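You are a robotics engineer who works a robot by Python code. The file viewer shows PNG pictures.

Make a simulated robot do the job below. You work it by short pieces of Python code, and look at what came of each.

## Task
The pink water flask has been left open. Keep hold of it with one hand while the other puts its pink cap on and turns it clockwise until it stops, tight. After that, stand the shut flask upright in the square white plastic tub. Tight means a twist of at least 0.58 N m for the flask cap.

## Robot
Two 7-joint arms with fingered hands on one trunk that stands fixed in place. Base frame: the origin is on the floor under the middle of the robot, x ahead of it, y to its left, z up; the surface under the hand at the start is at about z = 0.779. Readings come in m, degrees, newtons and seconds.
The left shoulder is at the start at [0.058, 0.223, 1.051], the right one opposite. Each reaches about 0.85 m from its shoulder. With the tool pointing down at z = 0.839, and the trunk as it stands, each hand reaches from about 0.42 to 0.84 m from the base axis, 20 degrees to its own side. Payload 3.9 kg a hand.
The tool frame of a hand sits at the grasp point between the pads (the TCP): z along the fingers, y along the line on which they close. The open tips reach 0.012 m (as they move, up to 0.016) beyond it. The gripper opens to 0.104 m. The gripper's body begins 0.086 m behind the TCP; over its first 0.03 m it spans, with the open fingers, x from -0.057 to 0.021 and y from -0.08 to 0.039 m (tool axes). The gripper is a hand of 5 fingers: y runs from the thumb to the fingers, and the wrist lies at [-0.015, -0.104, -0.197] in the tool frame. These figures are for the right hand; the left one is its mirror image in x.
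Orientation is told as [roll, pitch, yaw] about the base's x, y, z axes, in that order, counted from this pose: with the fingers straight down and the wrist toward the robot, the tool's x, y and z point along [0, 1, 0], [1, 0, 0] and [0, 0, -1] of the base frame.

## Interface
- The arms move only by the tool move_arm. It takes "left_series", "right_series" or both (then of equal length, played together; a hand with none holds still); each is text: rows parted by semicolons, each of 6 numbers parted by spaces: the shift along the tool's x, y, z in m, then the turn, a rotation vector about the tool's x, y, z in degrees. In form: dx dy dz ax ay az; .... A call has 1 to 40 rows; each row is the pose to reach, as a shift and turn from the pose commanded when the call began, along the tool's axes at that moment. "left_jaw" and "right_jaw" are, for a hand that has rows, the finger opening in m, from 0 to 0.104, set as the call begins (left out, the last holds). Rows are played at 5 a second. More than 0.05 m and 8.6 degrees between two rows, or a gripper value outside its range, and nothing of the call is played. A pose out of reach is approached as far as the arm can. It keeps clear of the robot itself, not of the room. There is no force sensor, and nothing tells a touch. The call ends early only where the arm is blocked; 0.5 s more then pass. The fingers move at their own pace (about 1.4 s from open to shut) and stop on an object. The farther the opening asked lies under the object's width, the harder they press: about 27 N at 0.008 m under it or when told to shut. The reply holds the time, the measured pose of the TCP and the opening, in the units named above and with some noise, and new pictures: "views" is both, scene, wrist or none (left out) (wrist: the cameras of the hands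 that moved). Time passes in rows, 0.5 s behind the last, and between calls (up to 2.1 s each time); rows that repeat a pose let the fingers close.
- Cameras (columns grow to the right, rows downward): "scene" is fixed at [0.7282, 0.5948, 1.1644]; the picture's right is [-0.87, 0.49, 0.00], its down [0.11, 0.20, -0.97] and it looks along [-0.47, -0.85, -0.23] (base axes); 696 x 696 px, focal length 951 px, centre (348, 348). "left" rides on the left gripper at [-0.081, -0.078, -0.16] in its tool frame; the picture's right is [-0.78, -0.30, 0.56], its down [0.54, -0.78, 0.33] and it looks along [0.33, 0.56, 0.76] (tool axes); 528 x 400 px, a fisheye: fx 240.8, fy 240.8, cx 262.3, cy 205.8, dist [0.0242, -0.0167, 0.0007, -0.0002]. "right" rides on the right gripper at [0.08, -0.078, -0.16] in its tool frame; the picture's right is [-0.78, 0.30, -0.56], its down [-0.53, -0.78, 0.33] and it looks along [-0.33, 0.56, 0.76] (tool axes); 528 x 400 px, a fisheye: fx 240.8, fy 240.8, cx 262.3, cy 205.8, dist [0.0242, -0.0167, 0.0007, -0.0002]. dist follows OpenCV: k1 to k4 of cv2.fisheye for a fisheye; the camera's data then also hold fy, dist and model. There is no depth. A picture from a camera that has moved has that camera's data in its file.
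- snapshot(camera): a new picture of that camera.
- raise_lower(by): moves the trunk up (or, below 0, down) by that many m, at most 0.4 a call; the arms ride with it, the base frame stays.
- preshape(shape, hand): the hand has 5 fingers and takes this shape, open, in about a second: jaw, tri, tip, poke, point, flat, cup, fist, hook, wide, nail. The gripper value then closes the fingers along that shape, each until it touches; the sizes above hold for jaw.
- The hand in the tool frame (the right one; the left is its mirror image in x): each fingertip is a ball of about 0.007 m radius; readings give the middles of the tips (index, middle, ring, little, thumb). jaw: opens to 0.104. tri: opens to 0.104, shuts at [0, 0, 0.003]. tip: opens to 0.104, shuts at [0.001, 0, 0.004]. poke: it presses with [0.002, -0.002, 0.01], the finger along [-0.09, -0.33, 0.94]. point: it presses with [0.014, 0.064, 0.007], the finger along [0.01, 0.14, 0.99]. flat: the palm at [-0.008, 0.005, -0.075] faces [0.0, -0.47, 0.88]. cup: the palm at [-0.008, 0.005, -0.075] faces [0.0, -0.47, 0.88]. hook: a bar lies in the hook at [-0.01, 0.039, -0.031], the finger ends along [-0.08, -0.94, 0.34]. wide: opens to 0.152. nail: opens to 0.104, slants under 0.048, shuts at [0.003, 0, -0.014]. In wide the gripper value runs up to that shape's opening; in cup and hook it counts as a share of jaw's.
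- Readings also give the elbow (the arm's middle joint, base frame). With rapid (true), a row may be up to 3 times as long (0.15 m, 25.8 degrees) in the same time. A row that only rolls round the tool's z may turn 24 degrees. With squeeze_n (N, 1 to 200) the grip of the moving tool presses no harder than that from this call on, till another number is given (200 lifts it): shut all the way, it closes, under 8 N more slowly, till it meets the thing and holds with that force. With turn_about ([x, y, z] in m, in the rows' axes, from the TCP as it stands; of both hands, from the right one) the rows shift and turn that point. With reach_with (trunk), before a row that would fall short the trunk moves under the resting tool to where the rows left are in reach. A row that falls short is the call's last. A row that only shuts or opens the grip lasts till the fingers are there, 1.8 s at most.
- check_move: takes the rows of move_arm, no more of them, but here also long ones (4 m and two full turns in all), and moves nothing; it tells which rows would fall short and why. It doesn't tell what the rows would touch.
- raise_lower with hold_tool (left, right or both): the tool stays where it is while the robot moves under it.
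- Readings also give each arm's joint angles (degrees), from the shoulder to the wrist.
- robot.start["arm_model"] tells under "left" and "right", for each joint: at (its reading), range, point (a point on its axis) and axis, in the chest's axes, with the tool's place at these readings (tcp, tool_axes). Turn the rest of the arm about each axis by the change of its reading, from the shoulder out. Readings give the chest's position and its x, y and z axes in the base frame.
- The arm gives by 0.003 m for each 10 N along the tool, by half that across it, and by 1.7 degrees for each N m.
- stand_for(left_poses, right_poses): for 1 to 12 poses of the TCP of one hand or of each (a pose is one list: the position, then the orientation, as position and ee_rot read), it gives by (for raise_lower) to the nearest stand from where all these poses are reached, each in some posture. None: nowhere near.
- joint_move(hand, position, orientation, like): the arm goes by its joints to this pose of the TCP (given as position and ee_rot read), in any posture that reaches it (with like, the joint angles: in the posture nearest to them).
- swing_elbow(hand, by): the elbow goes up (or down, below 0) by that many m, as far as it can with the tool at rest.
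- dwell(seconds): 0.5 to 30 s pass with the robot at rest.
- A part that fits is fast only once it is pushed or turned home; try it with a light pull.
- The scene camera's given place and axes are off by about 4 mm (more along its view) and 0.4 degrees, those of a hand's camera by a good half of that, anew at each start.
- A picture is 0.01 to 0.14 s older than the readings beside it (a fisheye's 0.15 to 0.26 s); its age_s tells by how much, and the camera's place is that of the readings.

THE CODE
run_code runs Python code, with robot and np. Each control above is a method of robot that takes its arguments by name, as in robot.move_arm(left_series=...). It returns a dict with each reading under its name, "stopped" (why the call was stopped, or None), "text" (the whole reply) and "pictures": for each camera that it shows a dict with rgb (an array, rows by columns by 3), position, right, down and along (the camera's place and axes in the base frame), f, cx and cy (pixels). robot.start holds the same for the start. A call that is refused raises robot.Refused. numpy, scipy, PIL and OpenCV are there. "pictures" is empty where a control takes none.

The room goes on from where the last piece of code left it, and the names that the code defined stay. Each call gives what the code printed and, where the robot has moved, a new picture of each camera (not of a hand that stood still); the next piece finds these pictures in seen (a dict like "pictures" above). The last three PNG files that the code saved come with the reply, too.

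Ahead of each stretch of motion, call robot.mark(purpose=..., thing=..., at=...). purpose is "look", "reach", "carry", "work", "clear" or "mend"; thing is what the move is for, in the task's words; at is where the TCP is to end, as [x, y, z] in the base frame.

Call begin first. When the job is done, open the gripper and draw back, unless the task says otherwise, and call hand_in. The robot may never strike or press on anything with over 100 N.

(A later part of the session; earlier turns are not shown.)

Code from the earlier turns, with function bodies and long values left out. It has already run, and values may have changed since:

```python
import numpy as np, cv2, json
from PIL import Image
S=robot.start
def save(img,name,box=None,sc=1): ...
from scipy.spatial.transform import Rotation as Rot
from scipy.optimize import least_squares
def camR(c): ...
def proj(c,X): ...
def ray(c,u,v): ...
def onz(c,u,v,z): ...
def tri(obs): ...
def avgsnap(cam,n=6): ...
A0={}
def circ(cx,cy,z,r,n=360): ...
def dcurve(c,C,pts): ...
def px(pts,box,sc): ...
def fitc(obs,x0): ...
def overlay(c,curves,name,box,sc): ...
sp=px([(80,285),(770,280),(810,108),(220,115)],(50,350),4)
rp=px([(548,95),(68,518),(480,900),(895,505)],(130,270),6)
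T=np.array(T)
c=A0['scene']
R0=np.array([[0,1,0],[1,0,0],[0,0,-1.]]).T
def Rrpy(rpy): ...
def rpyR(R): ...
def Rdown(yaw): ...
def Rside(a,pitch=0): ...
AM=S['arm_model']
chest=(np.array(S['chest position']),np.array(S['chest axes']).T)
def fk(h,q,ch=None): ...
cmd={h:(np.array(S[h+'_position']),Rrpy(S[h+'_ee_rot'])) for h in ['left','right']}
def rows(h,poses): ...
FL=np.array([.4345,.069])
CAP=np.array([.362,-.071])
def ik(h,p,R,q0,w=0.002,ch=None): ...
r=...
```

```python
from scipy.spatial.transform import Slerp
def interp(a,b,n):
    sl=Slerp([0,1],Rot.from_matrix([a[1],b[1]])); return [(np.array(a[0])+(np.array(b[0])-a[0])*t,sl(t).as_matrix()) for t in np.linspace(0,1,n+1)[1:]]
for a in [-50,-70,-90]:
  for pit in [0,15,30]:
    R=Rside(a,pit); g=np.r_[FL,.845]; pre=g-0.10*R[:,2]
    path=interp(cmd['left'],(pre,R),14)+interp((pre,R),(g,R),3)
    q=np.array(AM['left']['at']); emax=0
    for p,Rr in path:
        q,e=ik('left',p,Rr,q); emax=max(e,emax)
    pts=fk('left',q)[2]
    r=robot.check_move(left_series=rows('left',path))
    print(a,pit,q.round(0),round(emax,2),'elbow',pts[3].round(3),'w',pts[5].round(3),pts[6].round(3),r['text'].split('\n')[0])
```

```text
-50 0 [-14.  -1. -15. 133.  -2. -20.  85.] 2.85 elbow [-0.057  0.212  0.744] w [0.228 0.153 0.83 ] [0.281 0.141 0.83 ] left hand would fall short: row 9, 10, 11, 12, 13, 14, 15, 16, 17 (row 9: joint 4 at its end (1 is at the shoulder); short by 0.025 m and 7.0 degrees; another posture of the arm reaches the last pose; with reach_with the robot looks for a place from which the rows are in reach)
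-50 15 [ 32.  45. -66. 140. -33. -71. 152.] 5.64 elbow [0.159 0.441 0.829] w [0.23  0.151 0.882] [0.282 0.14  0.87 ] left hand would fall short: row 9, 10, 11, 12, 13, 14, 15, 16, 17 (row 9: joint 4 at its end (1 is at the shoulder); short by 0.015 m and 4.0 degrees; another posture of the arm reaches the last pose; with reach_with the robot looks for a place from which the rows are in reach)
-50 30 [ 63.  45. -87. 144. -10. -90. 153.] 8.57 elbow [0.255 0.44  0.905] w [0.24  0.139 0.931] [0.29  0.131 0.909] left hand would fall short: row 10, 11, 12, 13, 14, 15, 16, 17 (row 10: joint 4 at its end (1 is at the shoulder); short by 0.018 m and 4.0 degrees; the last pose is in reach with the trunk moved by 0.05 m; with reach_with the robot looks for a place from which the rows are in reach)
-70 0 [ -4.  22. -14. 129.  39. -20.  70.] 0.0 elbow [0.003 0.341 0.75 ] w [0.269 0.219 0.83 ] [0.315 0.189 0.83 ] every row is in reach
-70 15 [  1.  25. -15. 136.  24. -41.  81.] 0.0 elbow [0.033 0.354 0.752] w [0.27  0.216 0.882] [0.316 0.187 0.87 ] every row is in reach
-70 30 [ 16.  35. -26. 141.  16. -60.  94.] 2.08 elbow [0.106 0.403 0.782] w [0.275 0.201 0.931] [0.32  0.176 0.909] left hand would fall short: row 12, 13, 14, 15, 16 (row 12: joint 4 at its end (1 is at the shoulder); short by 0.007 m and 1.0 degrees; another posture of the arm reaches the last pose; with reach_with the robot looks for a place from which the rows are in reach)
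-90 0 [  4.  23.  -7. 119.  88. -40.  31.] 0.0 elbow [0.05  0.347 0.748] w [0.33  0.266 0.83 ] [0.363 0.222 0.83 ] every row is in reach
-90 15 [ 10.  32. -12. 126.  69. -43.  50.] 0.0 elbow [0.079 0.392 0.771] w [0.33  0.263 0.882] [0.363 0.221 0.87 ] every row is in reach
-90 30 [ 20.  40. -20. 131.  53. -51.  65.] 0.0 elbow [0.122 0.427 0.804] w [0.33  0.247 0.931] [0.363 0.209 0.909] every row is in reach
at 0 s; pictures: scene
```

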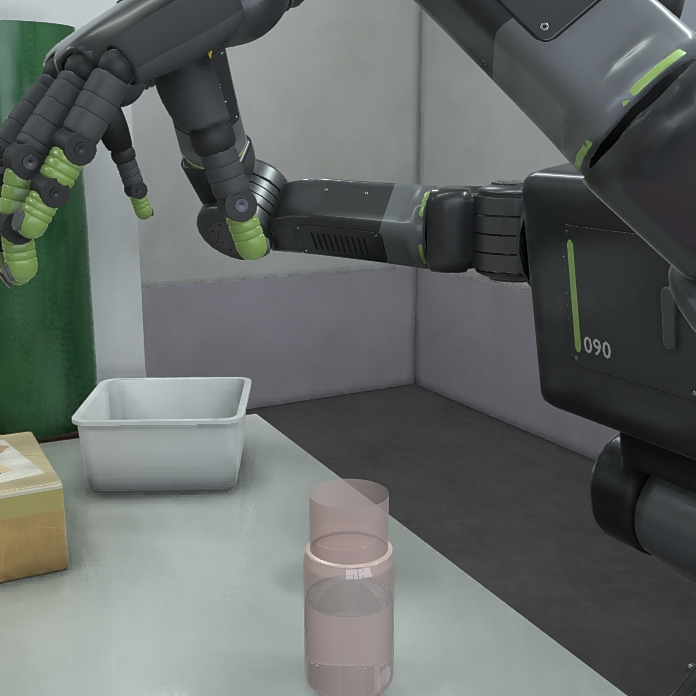

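```python
def bez(pts,t):
    pts=[np.array(p,float) for p in pts]
    while len(pts)>1: pts=[a*(1-t)+b*t for a,b in zip(pts[:-1],pts[1:])]
    return pts[0]
def ease(n,k=0.6):
    t=np.linspace(0,1,n+1)[1:]; return (1-k)*t+k*(3*t**2-2*t**3)
def curve(a,ctrl,b,n,k=0.6,rend=1.0):
    sl=Slerp([0,1],Rot.from_matrix([a[1],b[1]]))
    return [(bez([a[0],*ctrl,b[0]],t),sl(min(1,t/rend)).as_matrix()) for t in ease(n,k)]
def steps(h,path):
    pp=[cmd[h]]+path
    return round(max(np.linalg.norm(np.array(a[0])-b[0]) for a,b in zip(pp[:-1],pp[1:])),4), round(max(np.degrees(Rot.from_matrix(a[1].T@b[1]).magnitude()) for a,b in zip(pp[:-1],pp[1:])),2)
def handpts(h,p,R):
    g=np.array([[x,y,z] for x in np.linspace(-.058,.024,5) for y in np.linspace(-.068,.074,8) for z in np.linspace(-.129,.011,6)])
    if h=='left': g=g*[-1,1,1]
    return p+g@R.T
def flaskclear(pts):
    dr=np.hypot(*(pts[:,:2]-FL).T)-.032; dz=pts[:,2]-.923
    return np.min(np.where((dr>0)&(dz>0),np.hypot(dr,dz),np.maximum(dr,dz)))
RL=Rside(-80,10); zh=np.array([np.cos(np.radians(-80)),np.sin(np.radians(-80)),0])
gL=np.r_[FL,.842]+0.007*zh; preL=gL-0.075*RL[:,2]
pathL=curve(cmd['left'],[preL-0.08*RL[:,2]+[0.03,0,0.05]],(preL,RL),20)
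RR=Rdown(60); preR=np.r_[CAP,.875]
pathR=curve(cmd['right'],[np.r_[CAP+[0.02,-0.03],1.0]],(preR,RR),20)
print(steps('left',pathL),steps('right',pathR))
print([round(flaskclear(handpts('left',*x)),3) for x in pathL]); print([round(handpts('left',*x)[:,2].min(),3) for x in pathL])
print([round(flaskclear(handpts('right',*x)),3) for x in pathR])
for y0,y1 in [(60,-120),(65,-150),(70,-210)]:
    RR=Rdown(y0);pathR=curve(cmd['right'],[np.r_[CAP+[0.02,-0.03],1.0]],(preR,RR),20)
    extraR=[(np.r_[CAP,.797],RR),(np.r_[CAP,.96],RR),(np.r_[FL,.96],RR),(np.r_[FL,.91],RR)]+[(np.r_[FL,.905],Rdown(y)) for y in range(30,y1-1,-30)]
    r=robot.check_move(left_series=rows('left',pathL+[(gL,RL)]*len(extraR)),right_series=rows('right',pathR+extraR))
    print(y0,y1,r['text'])
```

```text
(np.float64(0.0229), np.float64(5.23)) (np.float64(0.0242), np.float64(3.88))
[np.float64(0.177), np.float64(0.165), np.float64(0.15), np.float64(0.135), np.float64(0.119), np.float64(0.103), np.float64(0.089), np.float64(0.076), np.float64(0.065), np.float64(0.057), np.float64(0.05), np.float64(0.046), np.float64(0.043), np.float64(0.041), np.float64(0.038), np.float64(0.034), np.float64(0.03), np.float64(0.026), np.float64(0.023), np.float64(0.02)]
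[np.float64(1.083), np.float64(1.069), np.float64(1.051), np.float64(1.032), np.float64(1.01), np.float64(0.988), np.float64(0.966), np.float64(0.944), np.float64(0.922), np.float64(0.902), np.float64(0.883), np.float64(0.866), np.float64(0.851), np.float64(0.837), np.float64(0.826), np.float64(0.817), np.float64(0.809), np.float64(0.803), np.float64(0.799), np.float64(0.796)]
[np.float64(0.335), np.float64(0.323), np.float64(0.307), np.float64(0.289), np.float64(0.267), np.float64(0.242), np.float64(0.215), np.float64(0.187), np.float64(0.161), np.float64(0.136), np.float64(0.113), np.float64(0.093), np.float64(0.077), np.float64(0.066), np.float64(0.059), np.float64(0.055), np.float64(0.053), np.float64(0.053), np.float64(0.053), np.float64(0.052)]
60 -120 every row is in reach
left fingertips at the last pose, as now bent (base frame): [[0.492, 0.068, 0.848], [0.493, 0.07, 0.831], [0.493, 0.077, 0.815], [0.486, 0.097, 0.804], [0.377, 0.05, 0.842]]
right fingertips at the last pose, as now bent (base frame): [[0.409, 0.017, 0.903], [0.394, 0.024, 0.902], [0.379, 0.033, 0.906], [0.367, 0.042, 0.925], [0.463, 0.121, 0.904]]
65 -150 every row is in reach
left fingertips at the last pose, as now bent (base frame): [[0.492, 0.068, 0.848], [0.493, 0.07, 0.831], [0.493, 0.077, 0.815], [0.486, 0.097, 0.804], [0.377, 0.05, 0.842]]
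right fingertips at the last pose, as now bent (base frame): [[0.386, 0.036, 0.903], [0.377, 0.05, 0.902], [0.368, 0.065, 0.906], [0.362, 0.079, 0.925], [0.484, 0.099, 0.904]]
70 -210 right hand would fall short: row 32, 33 (row 32: joint 7 at its end (1 is at the shoulder); short by 0.0 m and 103.0 degrees; another posture of the arm reaches the last pose; with reach_with the robot looks for a place from which the rows are in reach)
left fingertips at the last pose, as now bent (base frame): [[0.492, 0.068, 0.848], [0.493, 0.07, 0.831], [0.493, 0.077, 0.815], [0.486, 0.097, 0.804], [0.377, 0.05, 0.842]]
right fingertips at the last pose, as now bent (base frame): [[0.38, 0.094, 0.903], [0.388, 0.109, 0.902], [0.396, 0.124, 0.906], [0.405, 0.136, 0.925], [0.484, 0.04, 0.904]]
at 0 s; pictures: scene
```

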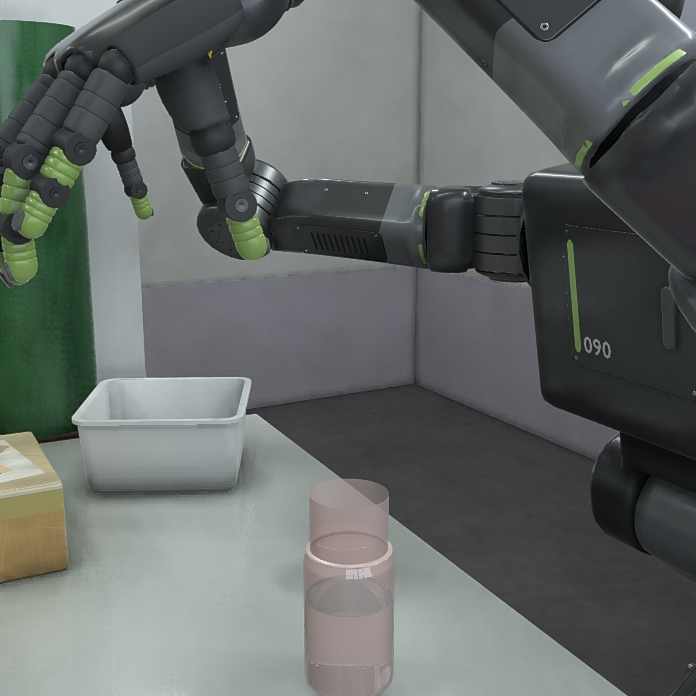

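```python
pathL=curve(cmd['left'],[preL-0.08*RL[:,2]+[0.03,0,0.05]],(preL,RL),16)
RR=Rdown(65)
pathR=curve(cmd['right'],[np.r_[CAP+[0.02,-0.03],1.0]],(preR,RR),16)
print(steps('left',pathL),steps('right',pathR))
for h,path in [('left',pathL+[(gL,RL)]),('right',pathR+[(np.r_[CAP,.797],RR)])]:
    q=np.array(AM[h]['at'])
    for p,R in path:
        q,e=ik(h,p,R,q); pts=fk(h,q)[2]; print(h,q.round(0),round(e,2),pts[3].round(2),pts[5].round(2),pts[6].round(2))
print(robot.check_move(left_series=rows('left',pathL),right_series=rows('right',pathR))['text'])
```

```text
(np.float64(0.0285), np.float64(6.53)) (np.float64(0.0302), np.float64(5.25))
left [ 104.   28.  -50.   87.   60. -107.   45.] 0.0 [0.35 0.36 1.09] [0.48 0.17 1.29] [0.51 0.17 1.25]
left [ 100.   31.  -47.   93.   61. -106.   49.] 0.0 [0.35 0.38 1.07] [0.46 0.19 1.27] [0.5  0.19 1.23]
left [  95.   35.  -44.  100.   63. -104.   53.] 0.0 [0.33 0.4  1.04] [0.45 0.21 1.25] [0.48 0.2  1.21]
left [  88.   40.  -41.  107.   65. -101.   58.] 0.0 [0.32 0.42 1.02] [0.43 0.23 1.22] [0.46 0.22 1.18]
left [ 81.  45. -37. 113.  66. -96.  61.] 0.0 [0.29 0.45 0.99] [0.41 0.25 1.19] [0.44 0.24 1.15]
left [ 72.  50. -32. 120.  68. -89.  65.] 0.0 [0.26 0.47 0.97] [0.39 0.27 1.16] [0.43 0.25 1.12]
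left [ 62.  55. -27. 125.  69. -80.  68.] 0.0 [0.22 0.49 0.95] [0.37 0.29 1.12] [0.41 0.27 1.09]
left [ 50.  60. -22. 129.  69. -70.  70.] 0.0 [0.18 0.5  0.93] [0.35 0.31 1.09] [0.39 0.28 1.06]
left [ 36.  63. -15. 132.  68. -60.  72.] 0.0 [0.15 0.51 0.92] [0.34 0.32 1.05] [0.37 0.29 1.02]
left [ 23.  63.  -9. 133.  67. -50.  72.] 0.0 [0.11 0.51 0.91] [0.32 0.32 1.02] [0.36 0.29 0.99]
left [ 13.  61.  -5. 134.  65. -43.  71.] 0.0 [0.09 0.51 0.89] [0.31 0.33 0.98] [0.35 0.29 0.96]
left [  6.  58.  -3. 134.  65. -36.  69.] 0.0 [0.07 0.5  0.87] [0.3  0.33 0.95] [0.34 0.29 0.94]
left [  2.  55.  -3. 133.  65. -31.  67.] 0.0 [0.05 0.49 0.86] [0.3  0.32 0.93] [0.34 0.29 0.91]
left [ -1.  52.  -5. 132.  66. -26.  65.] 0.0 [0.04 0.48 0.85] [0.29 0.32 0.9 ] [0.33 0.28 0.89]
left [ -2.  51.  -7. 131.  68. -22.  62.] 0.0 [0.03 0.48 0.84] [0.29 0.31 0.89] [0.33 0.28 0.88]
left [ -3.  50.  -8. 130.  70. -19.  60.] 0.0 [0.03 0.47 0.84] [0.29 0.31 0.87] [0.33 0.27 0.87]
left [  4.  30. -15. 129.  49. -31.  65.] 0.0 [0.05 0.38 0.77] [0.3  0.24 0.86] [0.34 0.2  0.85]
right [  98.   52.  -43.  104. -108.  108. -142.] 0.0 [ 0.27 -0.47  1.06] [ 0.4  -0.3   1.28] [ 0.43 -0.3   1.23]
right [  97.   52.  -42.  108. -106.  108. -140.] 0.0 [ 0.27 -0.47  1.06] [ 0.39 -0.29  1.27] [ 0.42 -0.29  1.22]
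right [  96.   52.  -42.  112. -105.  107. -139.] 0.0 [ 0.27 -0.47  1.05] [ 0.38 -0.28  1.26] [ 0.41 -0.27  1.21]
right [  94.   51.  -42.  116. -103.  106. -138.] 0.0 [ 0.27 -0.47  1.05] [ 0.37 -0.26  1.25] [ 0.4  -0.26  1.2 ]
right [  92.   50.  -41.  120. -101.  104. -137.] 0.0 [ 0.28 -0.47  1.04] [ 0.36 -0.25  1.23] [ 0.39 -0.24  1.19]
right [  90.   49.  -41.  124. -100.  103. -137.] 0.0 [ 0.28 -0.46  1.03] [ 0.35 -0.24  1.22] [ 0.38 -0.22  1.18]
right [  88.   48.  -42.  127. -100.  101. -138.] 0.0 [ 0.28 -0.46  1.02] [ 0.34 -0.22  1.2 ] [ 0.37 -0.21  1.16]
right [  86.   47.  -43.  130. -100.   98. -139.] 0.0 [ 0.29 -0.45  1.01] [ 0.33 -0.21  1.19] [ 0.36 -0.19  1.14]
right [  84.   46.  -43.  132. -101.   96. -141.] 0.0 [ 0.29 -0.45  1.  ] [ 0.33 -0.2   1.17] [ 0.35 -0.18  1.13]
right [  81.   45.  -45.  134. -101.   93. -143.] 0.0 [ 0.29 -0.45  0.99] [ 0.32 -0.19  1.15] [ 0.35 -0.17  1.11]
right [  79.   44.  -46.  135. -102.   91. -147.] 0.0 [ 0.29 -0.44  0.98] [ 0.32 -0.19  1.14] [ 0.34 -0.16  1.09]
right [  76.   44.  -47.  136. -103.   88. -150.] 0.0 [ 0.29 -0.44  0.97] [ 0.32 -0.18  1.12] [ 0.34 -0.15  1.08]
right [  74.   44.  -48.  136. -104.   86. -154.] 0.0 [ 0.29 -0.44  0.96] [ 0.32 -0.18  1.1 ] [ 0.34 -0.15  1.06]
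right [  72.   44.  -49.  136. -105.   84. -158.] 0.0 [ 0.28 -0.44  0.95] [ 0.33 -0.17  1.09] [ 0.34 -0.15  1.05]
right [  70.   44.  -50.  135. -105.   83. -161.] 0.0 [ 0.28 -0.44  0.94] [ 0.33 -0.17  1.08] [ 0.34 -0.14  1.04]
right [  69.   44.  -51.  135. -105.   81. -164.] 0.0 [ 0.28 -0.44  0.94] [ 0.33 -0.17  1.07] [ 0.35 -0.14  1.03]
right [  58.   46.  -57.  134. -117.   73. -169.] 0.0 [ 0.25 -0.45  0.9 ] [ 0.33 -0.17  0.99] [ 0.35 -0.14  0.95]
every row is in reach
left fingertips at the last pose, as now bent (base frame): [[0.48, 0.141, 0.861], [0.48, 0.143, 0.844], [0.48, 0.15, 0.828], [0.474, 0.17, 0.816], [0.364, 0.122, 0.855]]
right fingertips at the last pose, as now bent (base frame): [[0.38, -0.015, 0.873], [0.396, -0.021, 0.872], [0.411, -0.029, 0.876], [0.424, -0.037, 0.895], [0.336, -0.124, 0.874]]
at 0 s; pictures: scene
```

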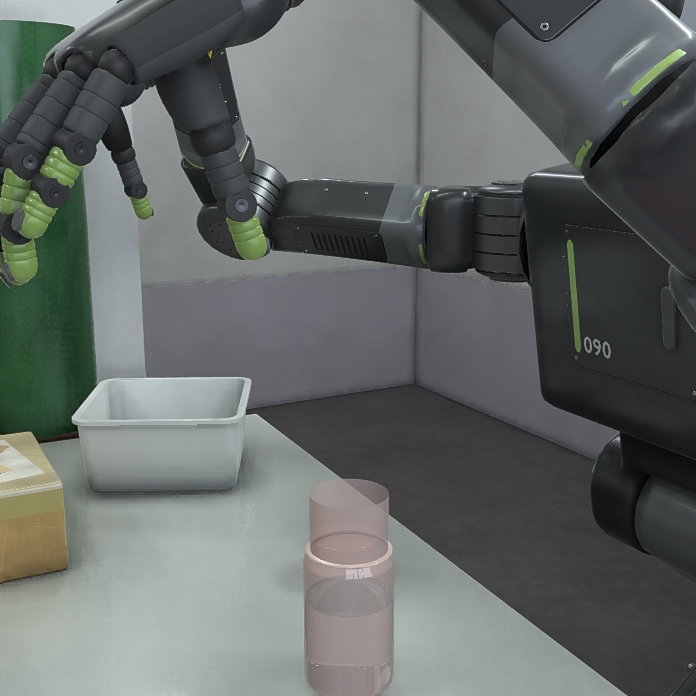

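```python
def ik_el(h,p,R,q0,ez):
    rg=np.array(AM[h]['range'])
    def f(q):
        P,Rt,pts,_=fk(h,q); return np.r_[(P-p)*100,Rot.from_matrix(Rt@R.T).as_rotvec()*30,(pts[3,2]-ez)*30]
    r=least_squares(f,np.clip(q0,rg[:,0]+.01,rg[:,1]-.01),bounds=(rg[:,0],rg[:,1])); return r.x,np.linalg.norm(r.fun)
for yaw in [30,50,65]:
    for ez in [.85,.9,.95,1.0,1.05]:
        q,e=ik_el('right',np.r_[CAP,.797],Rdown(yaw),np.array([58,46,-57,134,-117,73,-160.]),ez)
        print(yaw,ez,q.round(0),round(e,2),fk('right',q)[2][3].round(3))
```

```text
30 0.85 [  50.   36.  -54.  142. -145.   97. -133.] 0.0 [ 0.247 -0.401  0.85 ]
30 0.9 [  62.   41.  -66.  142. -142.   90. -124.] 0.0 [ 0.269 -0.424  0.9  ]
30 0.95 [  75.   44.  -79.  142. -140.   83. -116.] 0.0 [ 0.286 -0.436  0.95 ]
30 1.0 [  88.   44.  -93.  142. -139.   77. -108.] 0.0 [ 0.3   -0.439  1.   ]
30 1.05 [ 100.   43. -106.  142. -139.   70. -100.] 0.0 [ 0.311 -0.432  1.05 ]
50 0.85 [  47.   39.  -47.  138. -131.   86. -156.] 0.0 [ 0.231 -0.416  0.85 ]
50 0.9 [  59.   45.  -60.  138. -129.   78. -149.] 0.0 [ 0.249 -0.443  0.9  ]
50 0.95 [  72.   49.  -74.  138. -128.   69. -142.] 0.0 [ 0.264 -0.458  0.95 ]
50 1.0 [  86.   50.  -90.  138. -128.   62. -135.] 0.0 [ 0.277 -0.462  1.   ]
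50 1.05 [ 100.   49. -105.  138. -129.   54. -128.] 0.0 [ 0.287 -0.458  1.05 ]
65 0.85 [  50.   41.  -47.  134. -120.   81. -172.] 0.5 [ 0.235 -0.426  0.863]
65 0.9 [  58.   46.  -56.  134. -117.   73. -169.] 0.0 [ 0.245 -0.447  0.9  ]
65 0.95 [  71.   50.  -71.  134. -115.   64. -164.] 0.0 [ 0.258 -0.463  0.95 ]
65 1.0 [  86.   52.  -88.  134. -115.   55. -159.] 0.0 [ 0.27  -0.469  1.   ]
65 1.05 [ 100.   51. -104.  134. -115.   46. -154.] 0.0 [ 0.28  -0.465  1.05 ]
at 0 s; pictures: none, as the robot has not moved
```

```python
last=None
def show(r):
    for h in ['left','right']:
        p=np.array(r[h+'_position']);R=Rrpy(r[h+'_ee_rot'])
        print(h,p,r[h+'_ee_rot'],'w',r[h+'_grip_width'],'| err mm',((p-cmd[h][0])*1000).round(1),'rot(base)',Rot.from_matrix(R@cmd[h][1].T).as_rotvec(degrees=True).round(2),'elbow',r[h+'_elbow'],'q',r[h+'_joint angles'])
    print('t',r['time_s'],'stopped',r['stopped'],'chest',r.get('chest position'))
    extra=[l for l in r['text'].split('\n') if not l.startswith(('left_','right_','time_s','chest','trunk travel'))]
    if extra: print(extra)
def go(left=None,right=None,**kw):
    global last
    a={}
    if left: a['left_series']=rows('left',left)
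    if right: a['right_series']=rows('right',right)
    r=robot.move_arm(**a,**kw); last=r
    if left: cmd['left']=(np.array(left[-1][0]),left[-1][1])
    if right: cmd['right']=(np.array(right[-1][0]),right[-1][1])
    show(r); return r
preR=np.r_[CAP,.90]
pathR=curve(cmd['right'],[np.r_[CAP+[0.02,-0.03],1.01]],(preR,RR),16)
robot.mark(purpose='reach',thing='the pink flask (left hand) and its pink cap (right hand)',at=[float(v) for v in np.r_[CAP,.797]])
r=robot.preshape(shape='tri',hand='right'); print(r['right_fingertips'])
r=go(pathL,pathR,right_jaw=0.09)
print(r['right_fingertips'])
```

```text
[[0.0077, 0.0581, 0.0031], [-0.0086, 0.0595, 0.0036], [-0.0247, -0.0071, -0.0502], [-0.0361, -0.0087, -0.0552], [-0.0005, -0.0591, 0.0024]]
left [0.4228 0.1346 0.8553] [-80.1, 0.2, 9.8] w 0.1037 | err mm [-0.1 -0.2  0.3] rot(base) [-0.13  0.18 -0.2 ] elbow [0.0503, 0.5006, 0.8801] q [0.5, 59.5, -16.1, 130.9, 54.8, -9.9, 79.9]
right [ 0.3608 -0.0713  0.9005] [-0.3, 0.2, 64.9] w 0.0886 | err mm [-1.2 -0.3  0.5] rot(base) [-0.31 -0.19 -0.1 ] elbow [0.2853, -0.4507, 0.9842] q [82.2, 47.0, -59.3, 134.7, -98.6, 76.1, -160.5]
t 5.2 stopped None chest [0.019, 0.0006, 1.0562]
["left joints allow a turn about the tool's z of: [360.0, -180.0]", "right joints allow a turn about the tool's z of: [350.0, 0.0]"]
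[[0.0087, 0.0525, 0.0036], [-0.0094, 0.0515, 0.0041], [-0.0249, -0.0072, -0.0551], [-0.0358, -0.0078, -0.061], [0.0008, -0.0528, 0.0029]]
at 5 s; pictures: scene, right, left
```

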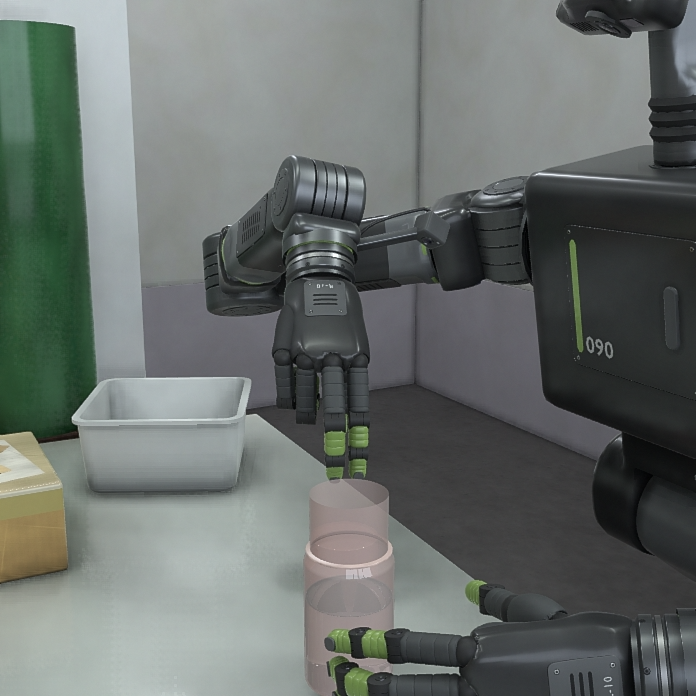

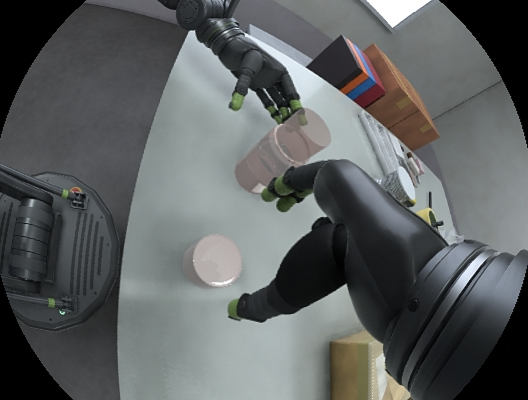

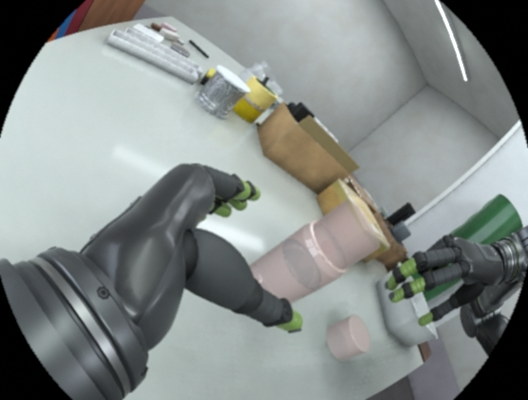

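```python
A1={}
def avgsnap(cam,n=6):
    cs=[robot.snapshot(camera=cam)['pictures'][cam] for i in range(n)]
    c=dict(cs[-1]); c['rgb']=np.clip(np.mean([x['rgb'] for x in cs],0),0,255).astype(np.uint8)
    for k in ['position','right','down','along']: c[k]=np.mean([x[k] for x in cs],0)
    c['sd']=np.std([x['position'] for x in cs],0),np.std([x['along'] for x in cs],0)
    return c
for cam in ['scene','left','right']:
    A1[cam]=avgsnap(cam); print(cam,A1[cam]['position'],A1[cam]['sd'])
cs=[circ(*CAP,.815,.029),circ(*CAP,.779,.029),circ(*FL,.9225,.027),circ(*FL,.8834,.030),circ(*FL,.79,.0315)]
overlay(A1['right'],cs,'a.png',(170,95,350,305),5)
overlay(A1['left'],cs,'b.png',(240,190,410,375),6)
```

```text
scene [0.7282 0.5948 1.1644] (array([1.11022302e-16, 1.11022302e-16, 2.22044605e-16]), array([0., 0., 0.]))
left [0.3194 0.2639 0.9622] (array([5.55111512e-17, 0.00000000e+00, 0.00000000e+00]), array([0., 0., 0.]))
right [ 0.2545 -0.1057  1.0589] (array([0.00000000e+00, 0.00000000e+00, 2.22044605e-16]), array([1.11022302e-16, 0.00000000e+00, 0.00000000e+00]))
at 5 s; pictures: a.png, b.png
```

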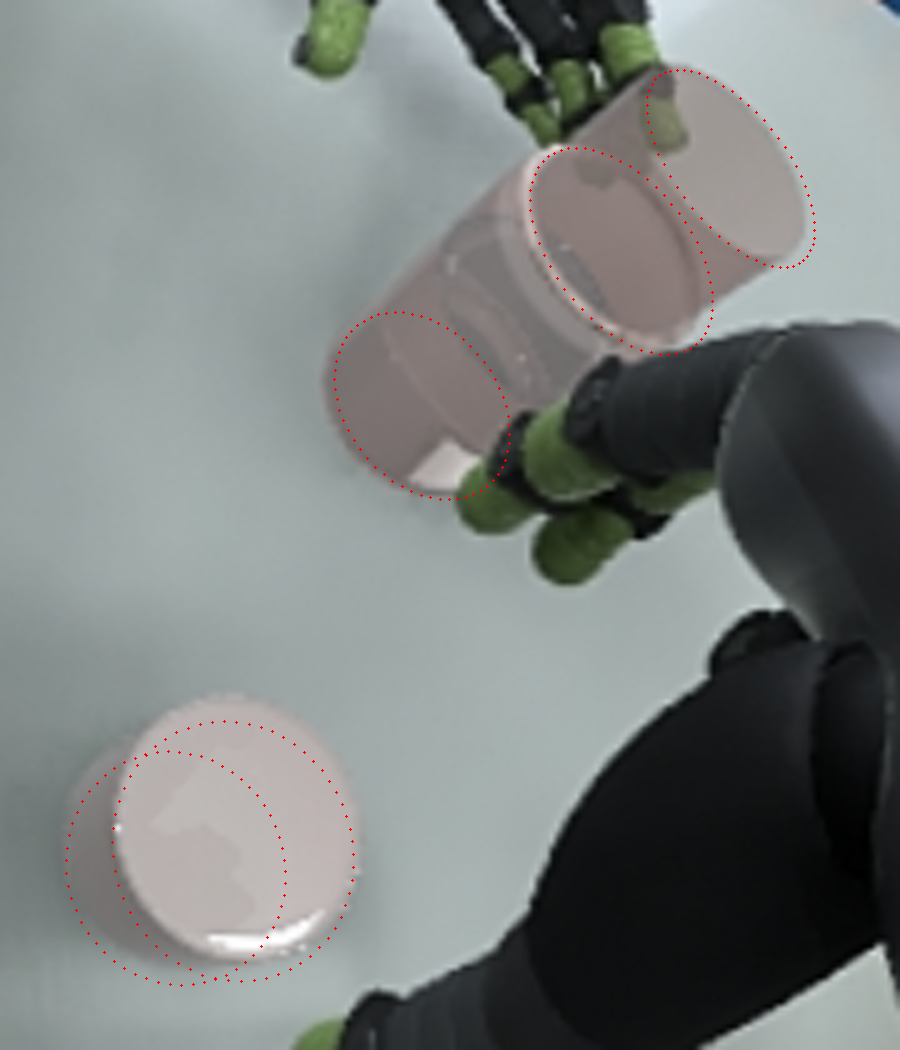

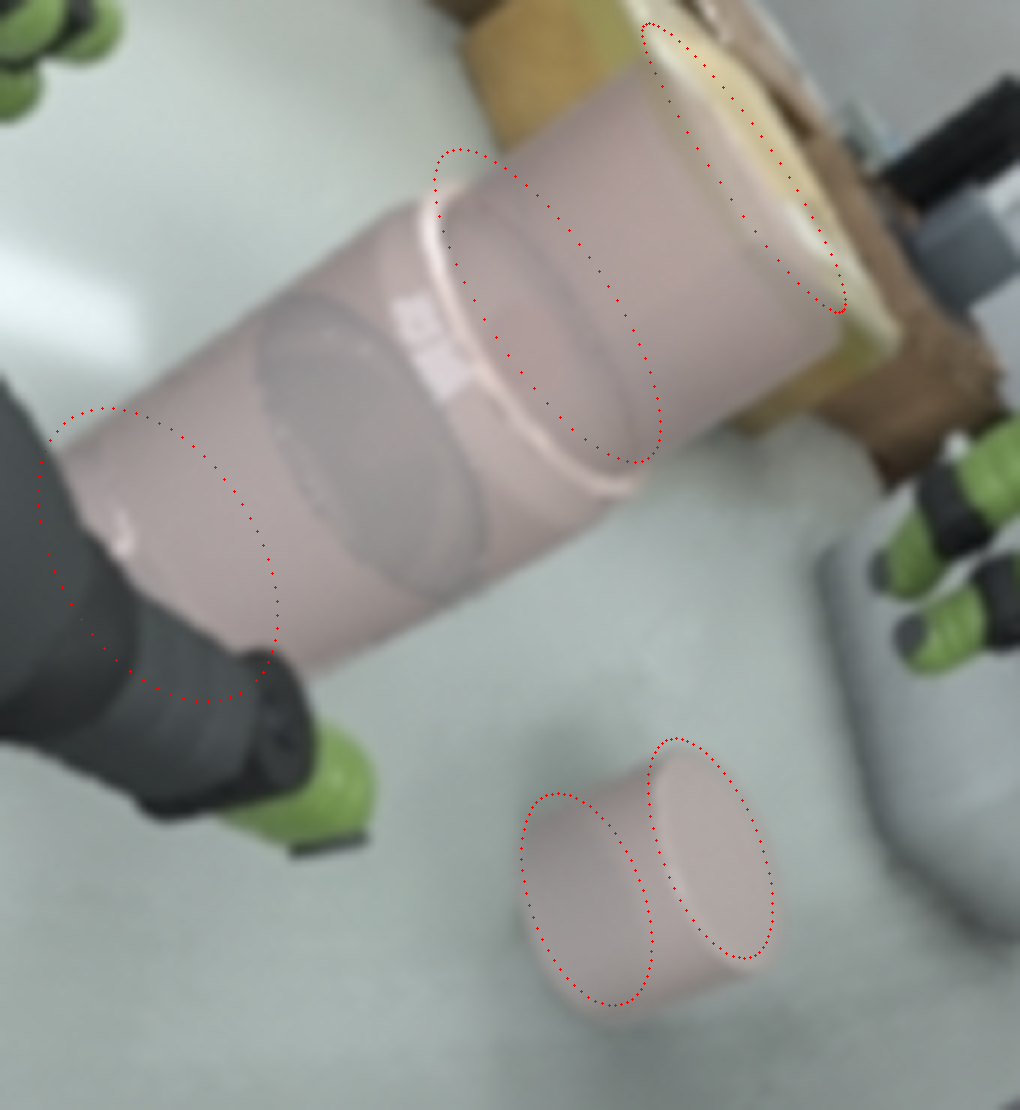

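```python
def tips(r,h):
    return np.array(r[h+'_position'])+np.array(r[h+'_fingertips'])@Rrpy(r[h+'_ee_rot']).T
r1=last
def sph(c,X,rad):
    d=X-c['position'];d/=np.linalg.norm(d);a=np.cross(d,[0,0,1.]);a/=np.linalg.norm(a);b=np.cross(d,a)
    t=np.linspace(0,2*np.pi,24,endpoint=False); return X+rad*(np.outer(np.cos(t),a)+np.outer(np.sin(t),b))
def tipcurves(c,r): return [sph(c,X,.007) for h in ['left','right'] for X in tips(r,h)]
overlay(A1['scene'],tipcurves(A1['scene'],r1),'a.png',(290,410,510,696),4)
overlay(A1['left'],tipcurves(A1['left'],r1),'b.png',(200,170,450,345),5)
overlay(A1['right'],tipcurves(A1['right'],r1),'c.png',(210,80,330,330),5)
```

```text
at 5 s; pictures: a.png, b.png, c.png
```

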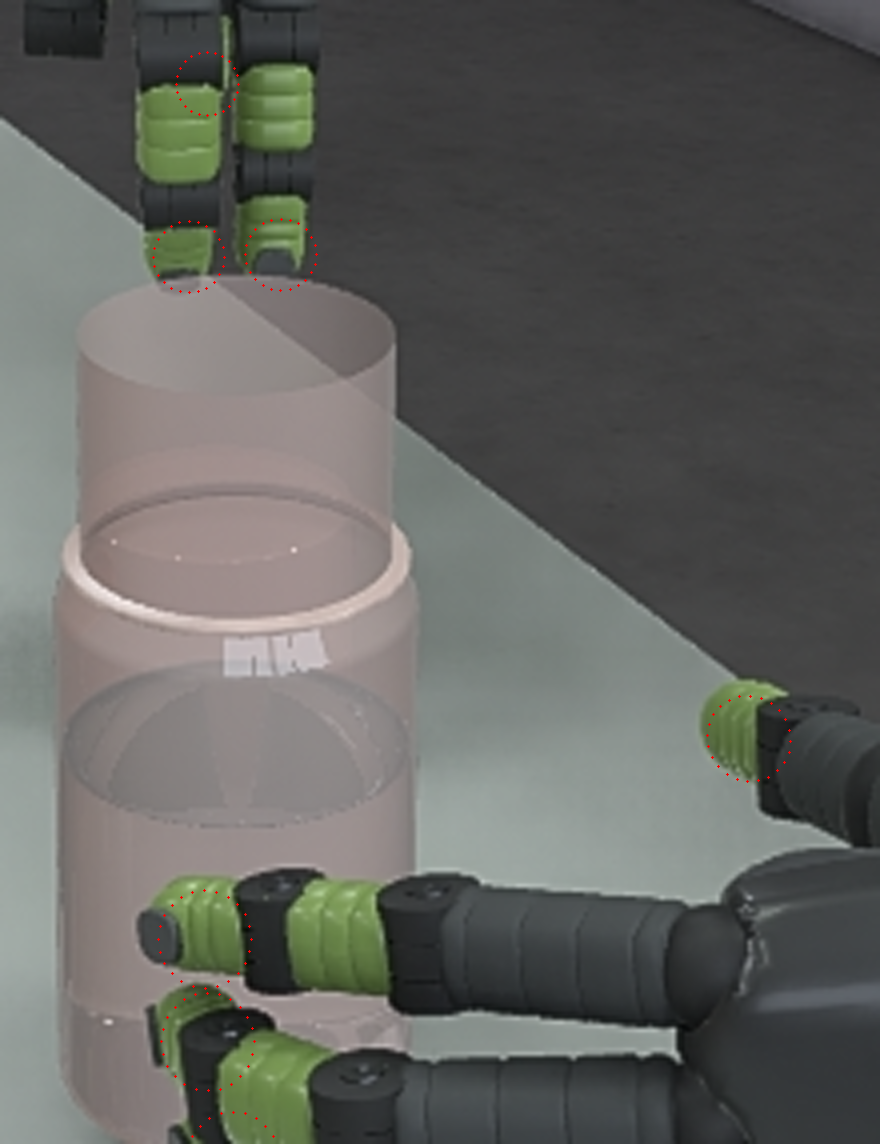

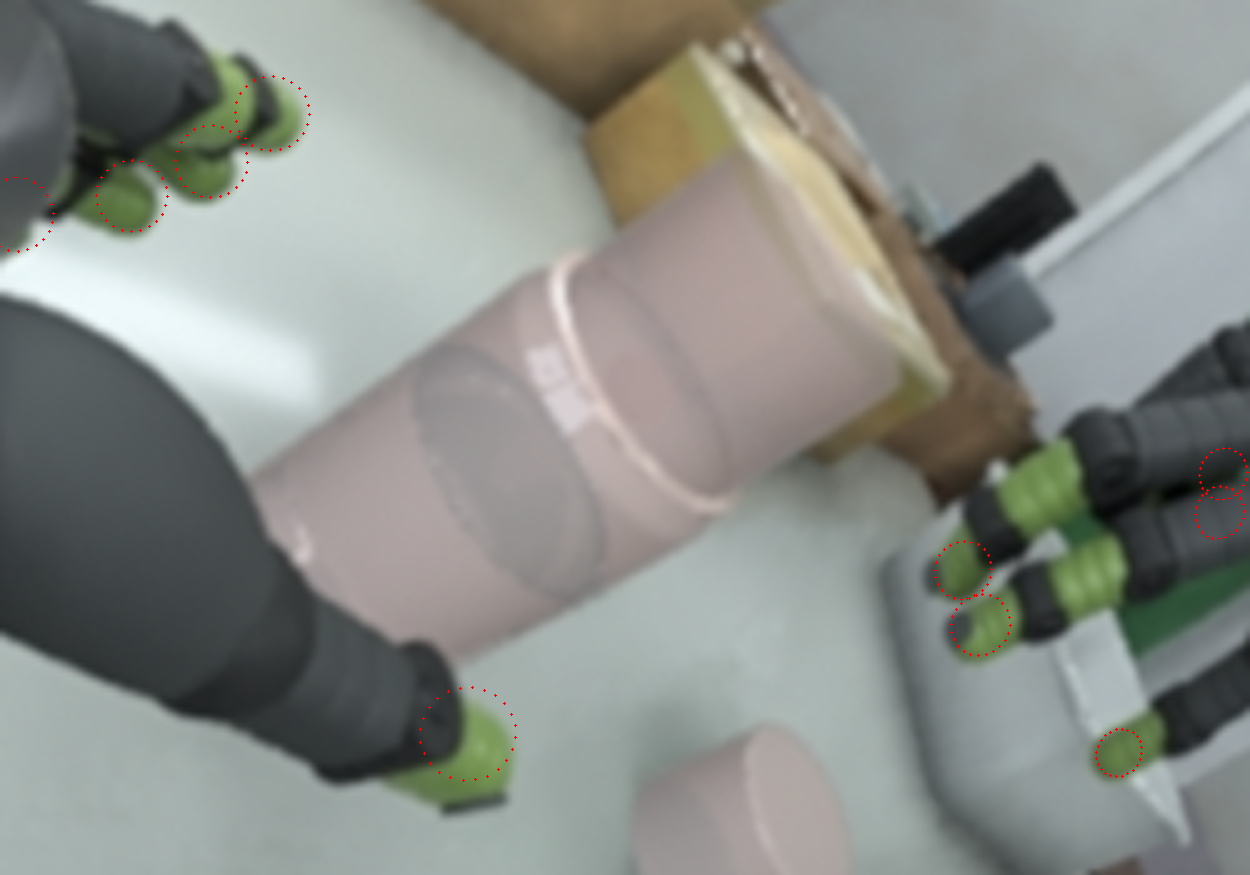

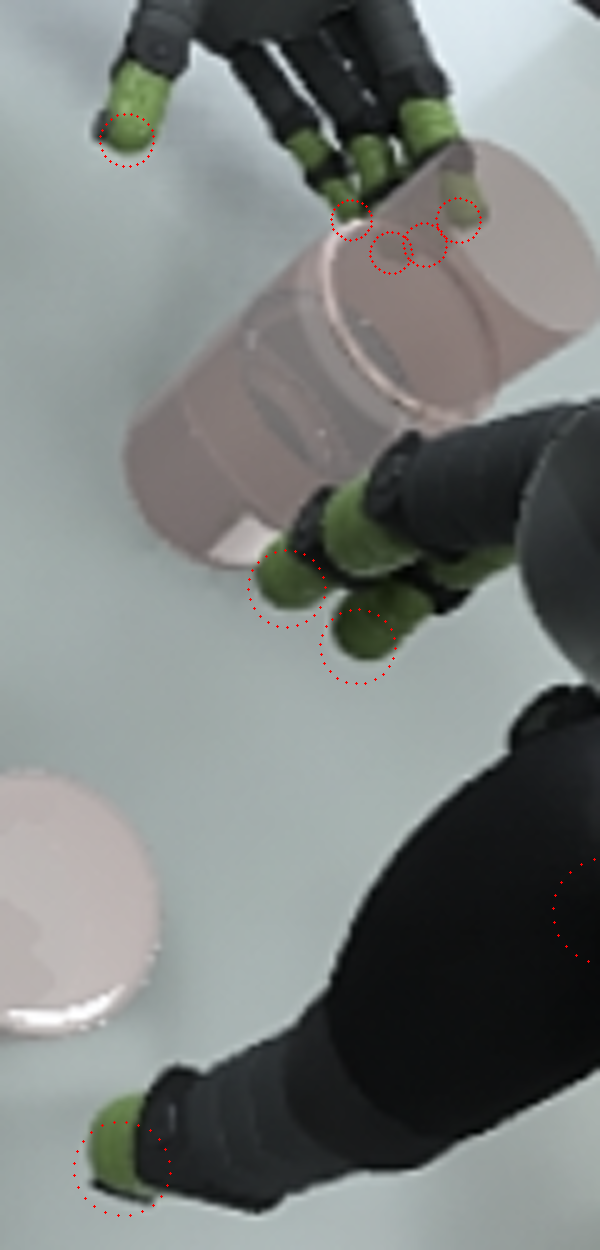

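```python
def enh(c,name,box,sc,sat=2.5,con=1.6):
    img=c['rgb'][box[1]:box[3],box[0]:box[2]].astype(float)
    g=img.mean(2,keepdims=True); m=np.median(g); img=(g-m)*con+150+(img-g)*sat
    img=cv2.resize(np.clip(img,0,255).astype(np.uint8),None,fx=sc,fy=sc,interpolation=cv2.INTER_CUBIC)
    Image.fromarray(img).save(name)
enh(A1['right'],'a.png',(175,225,255,295),12)
enh(A1['right'],'b.png',(225,100,345,200),9)
enh(A1['left'],'c.png',(315,305,380,368),14)
```

```text
at 5 s; pictures: a.png, b.png, c.png
```

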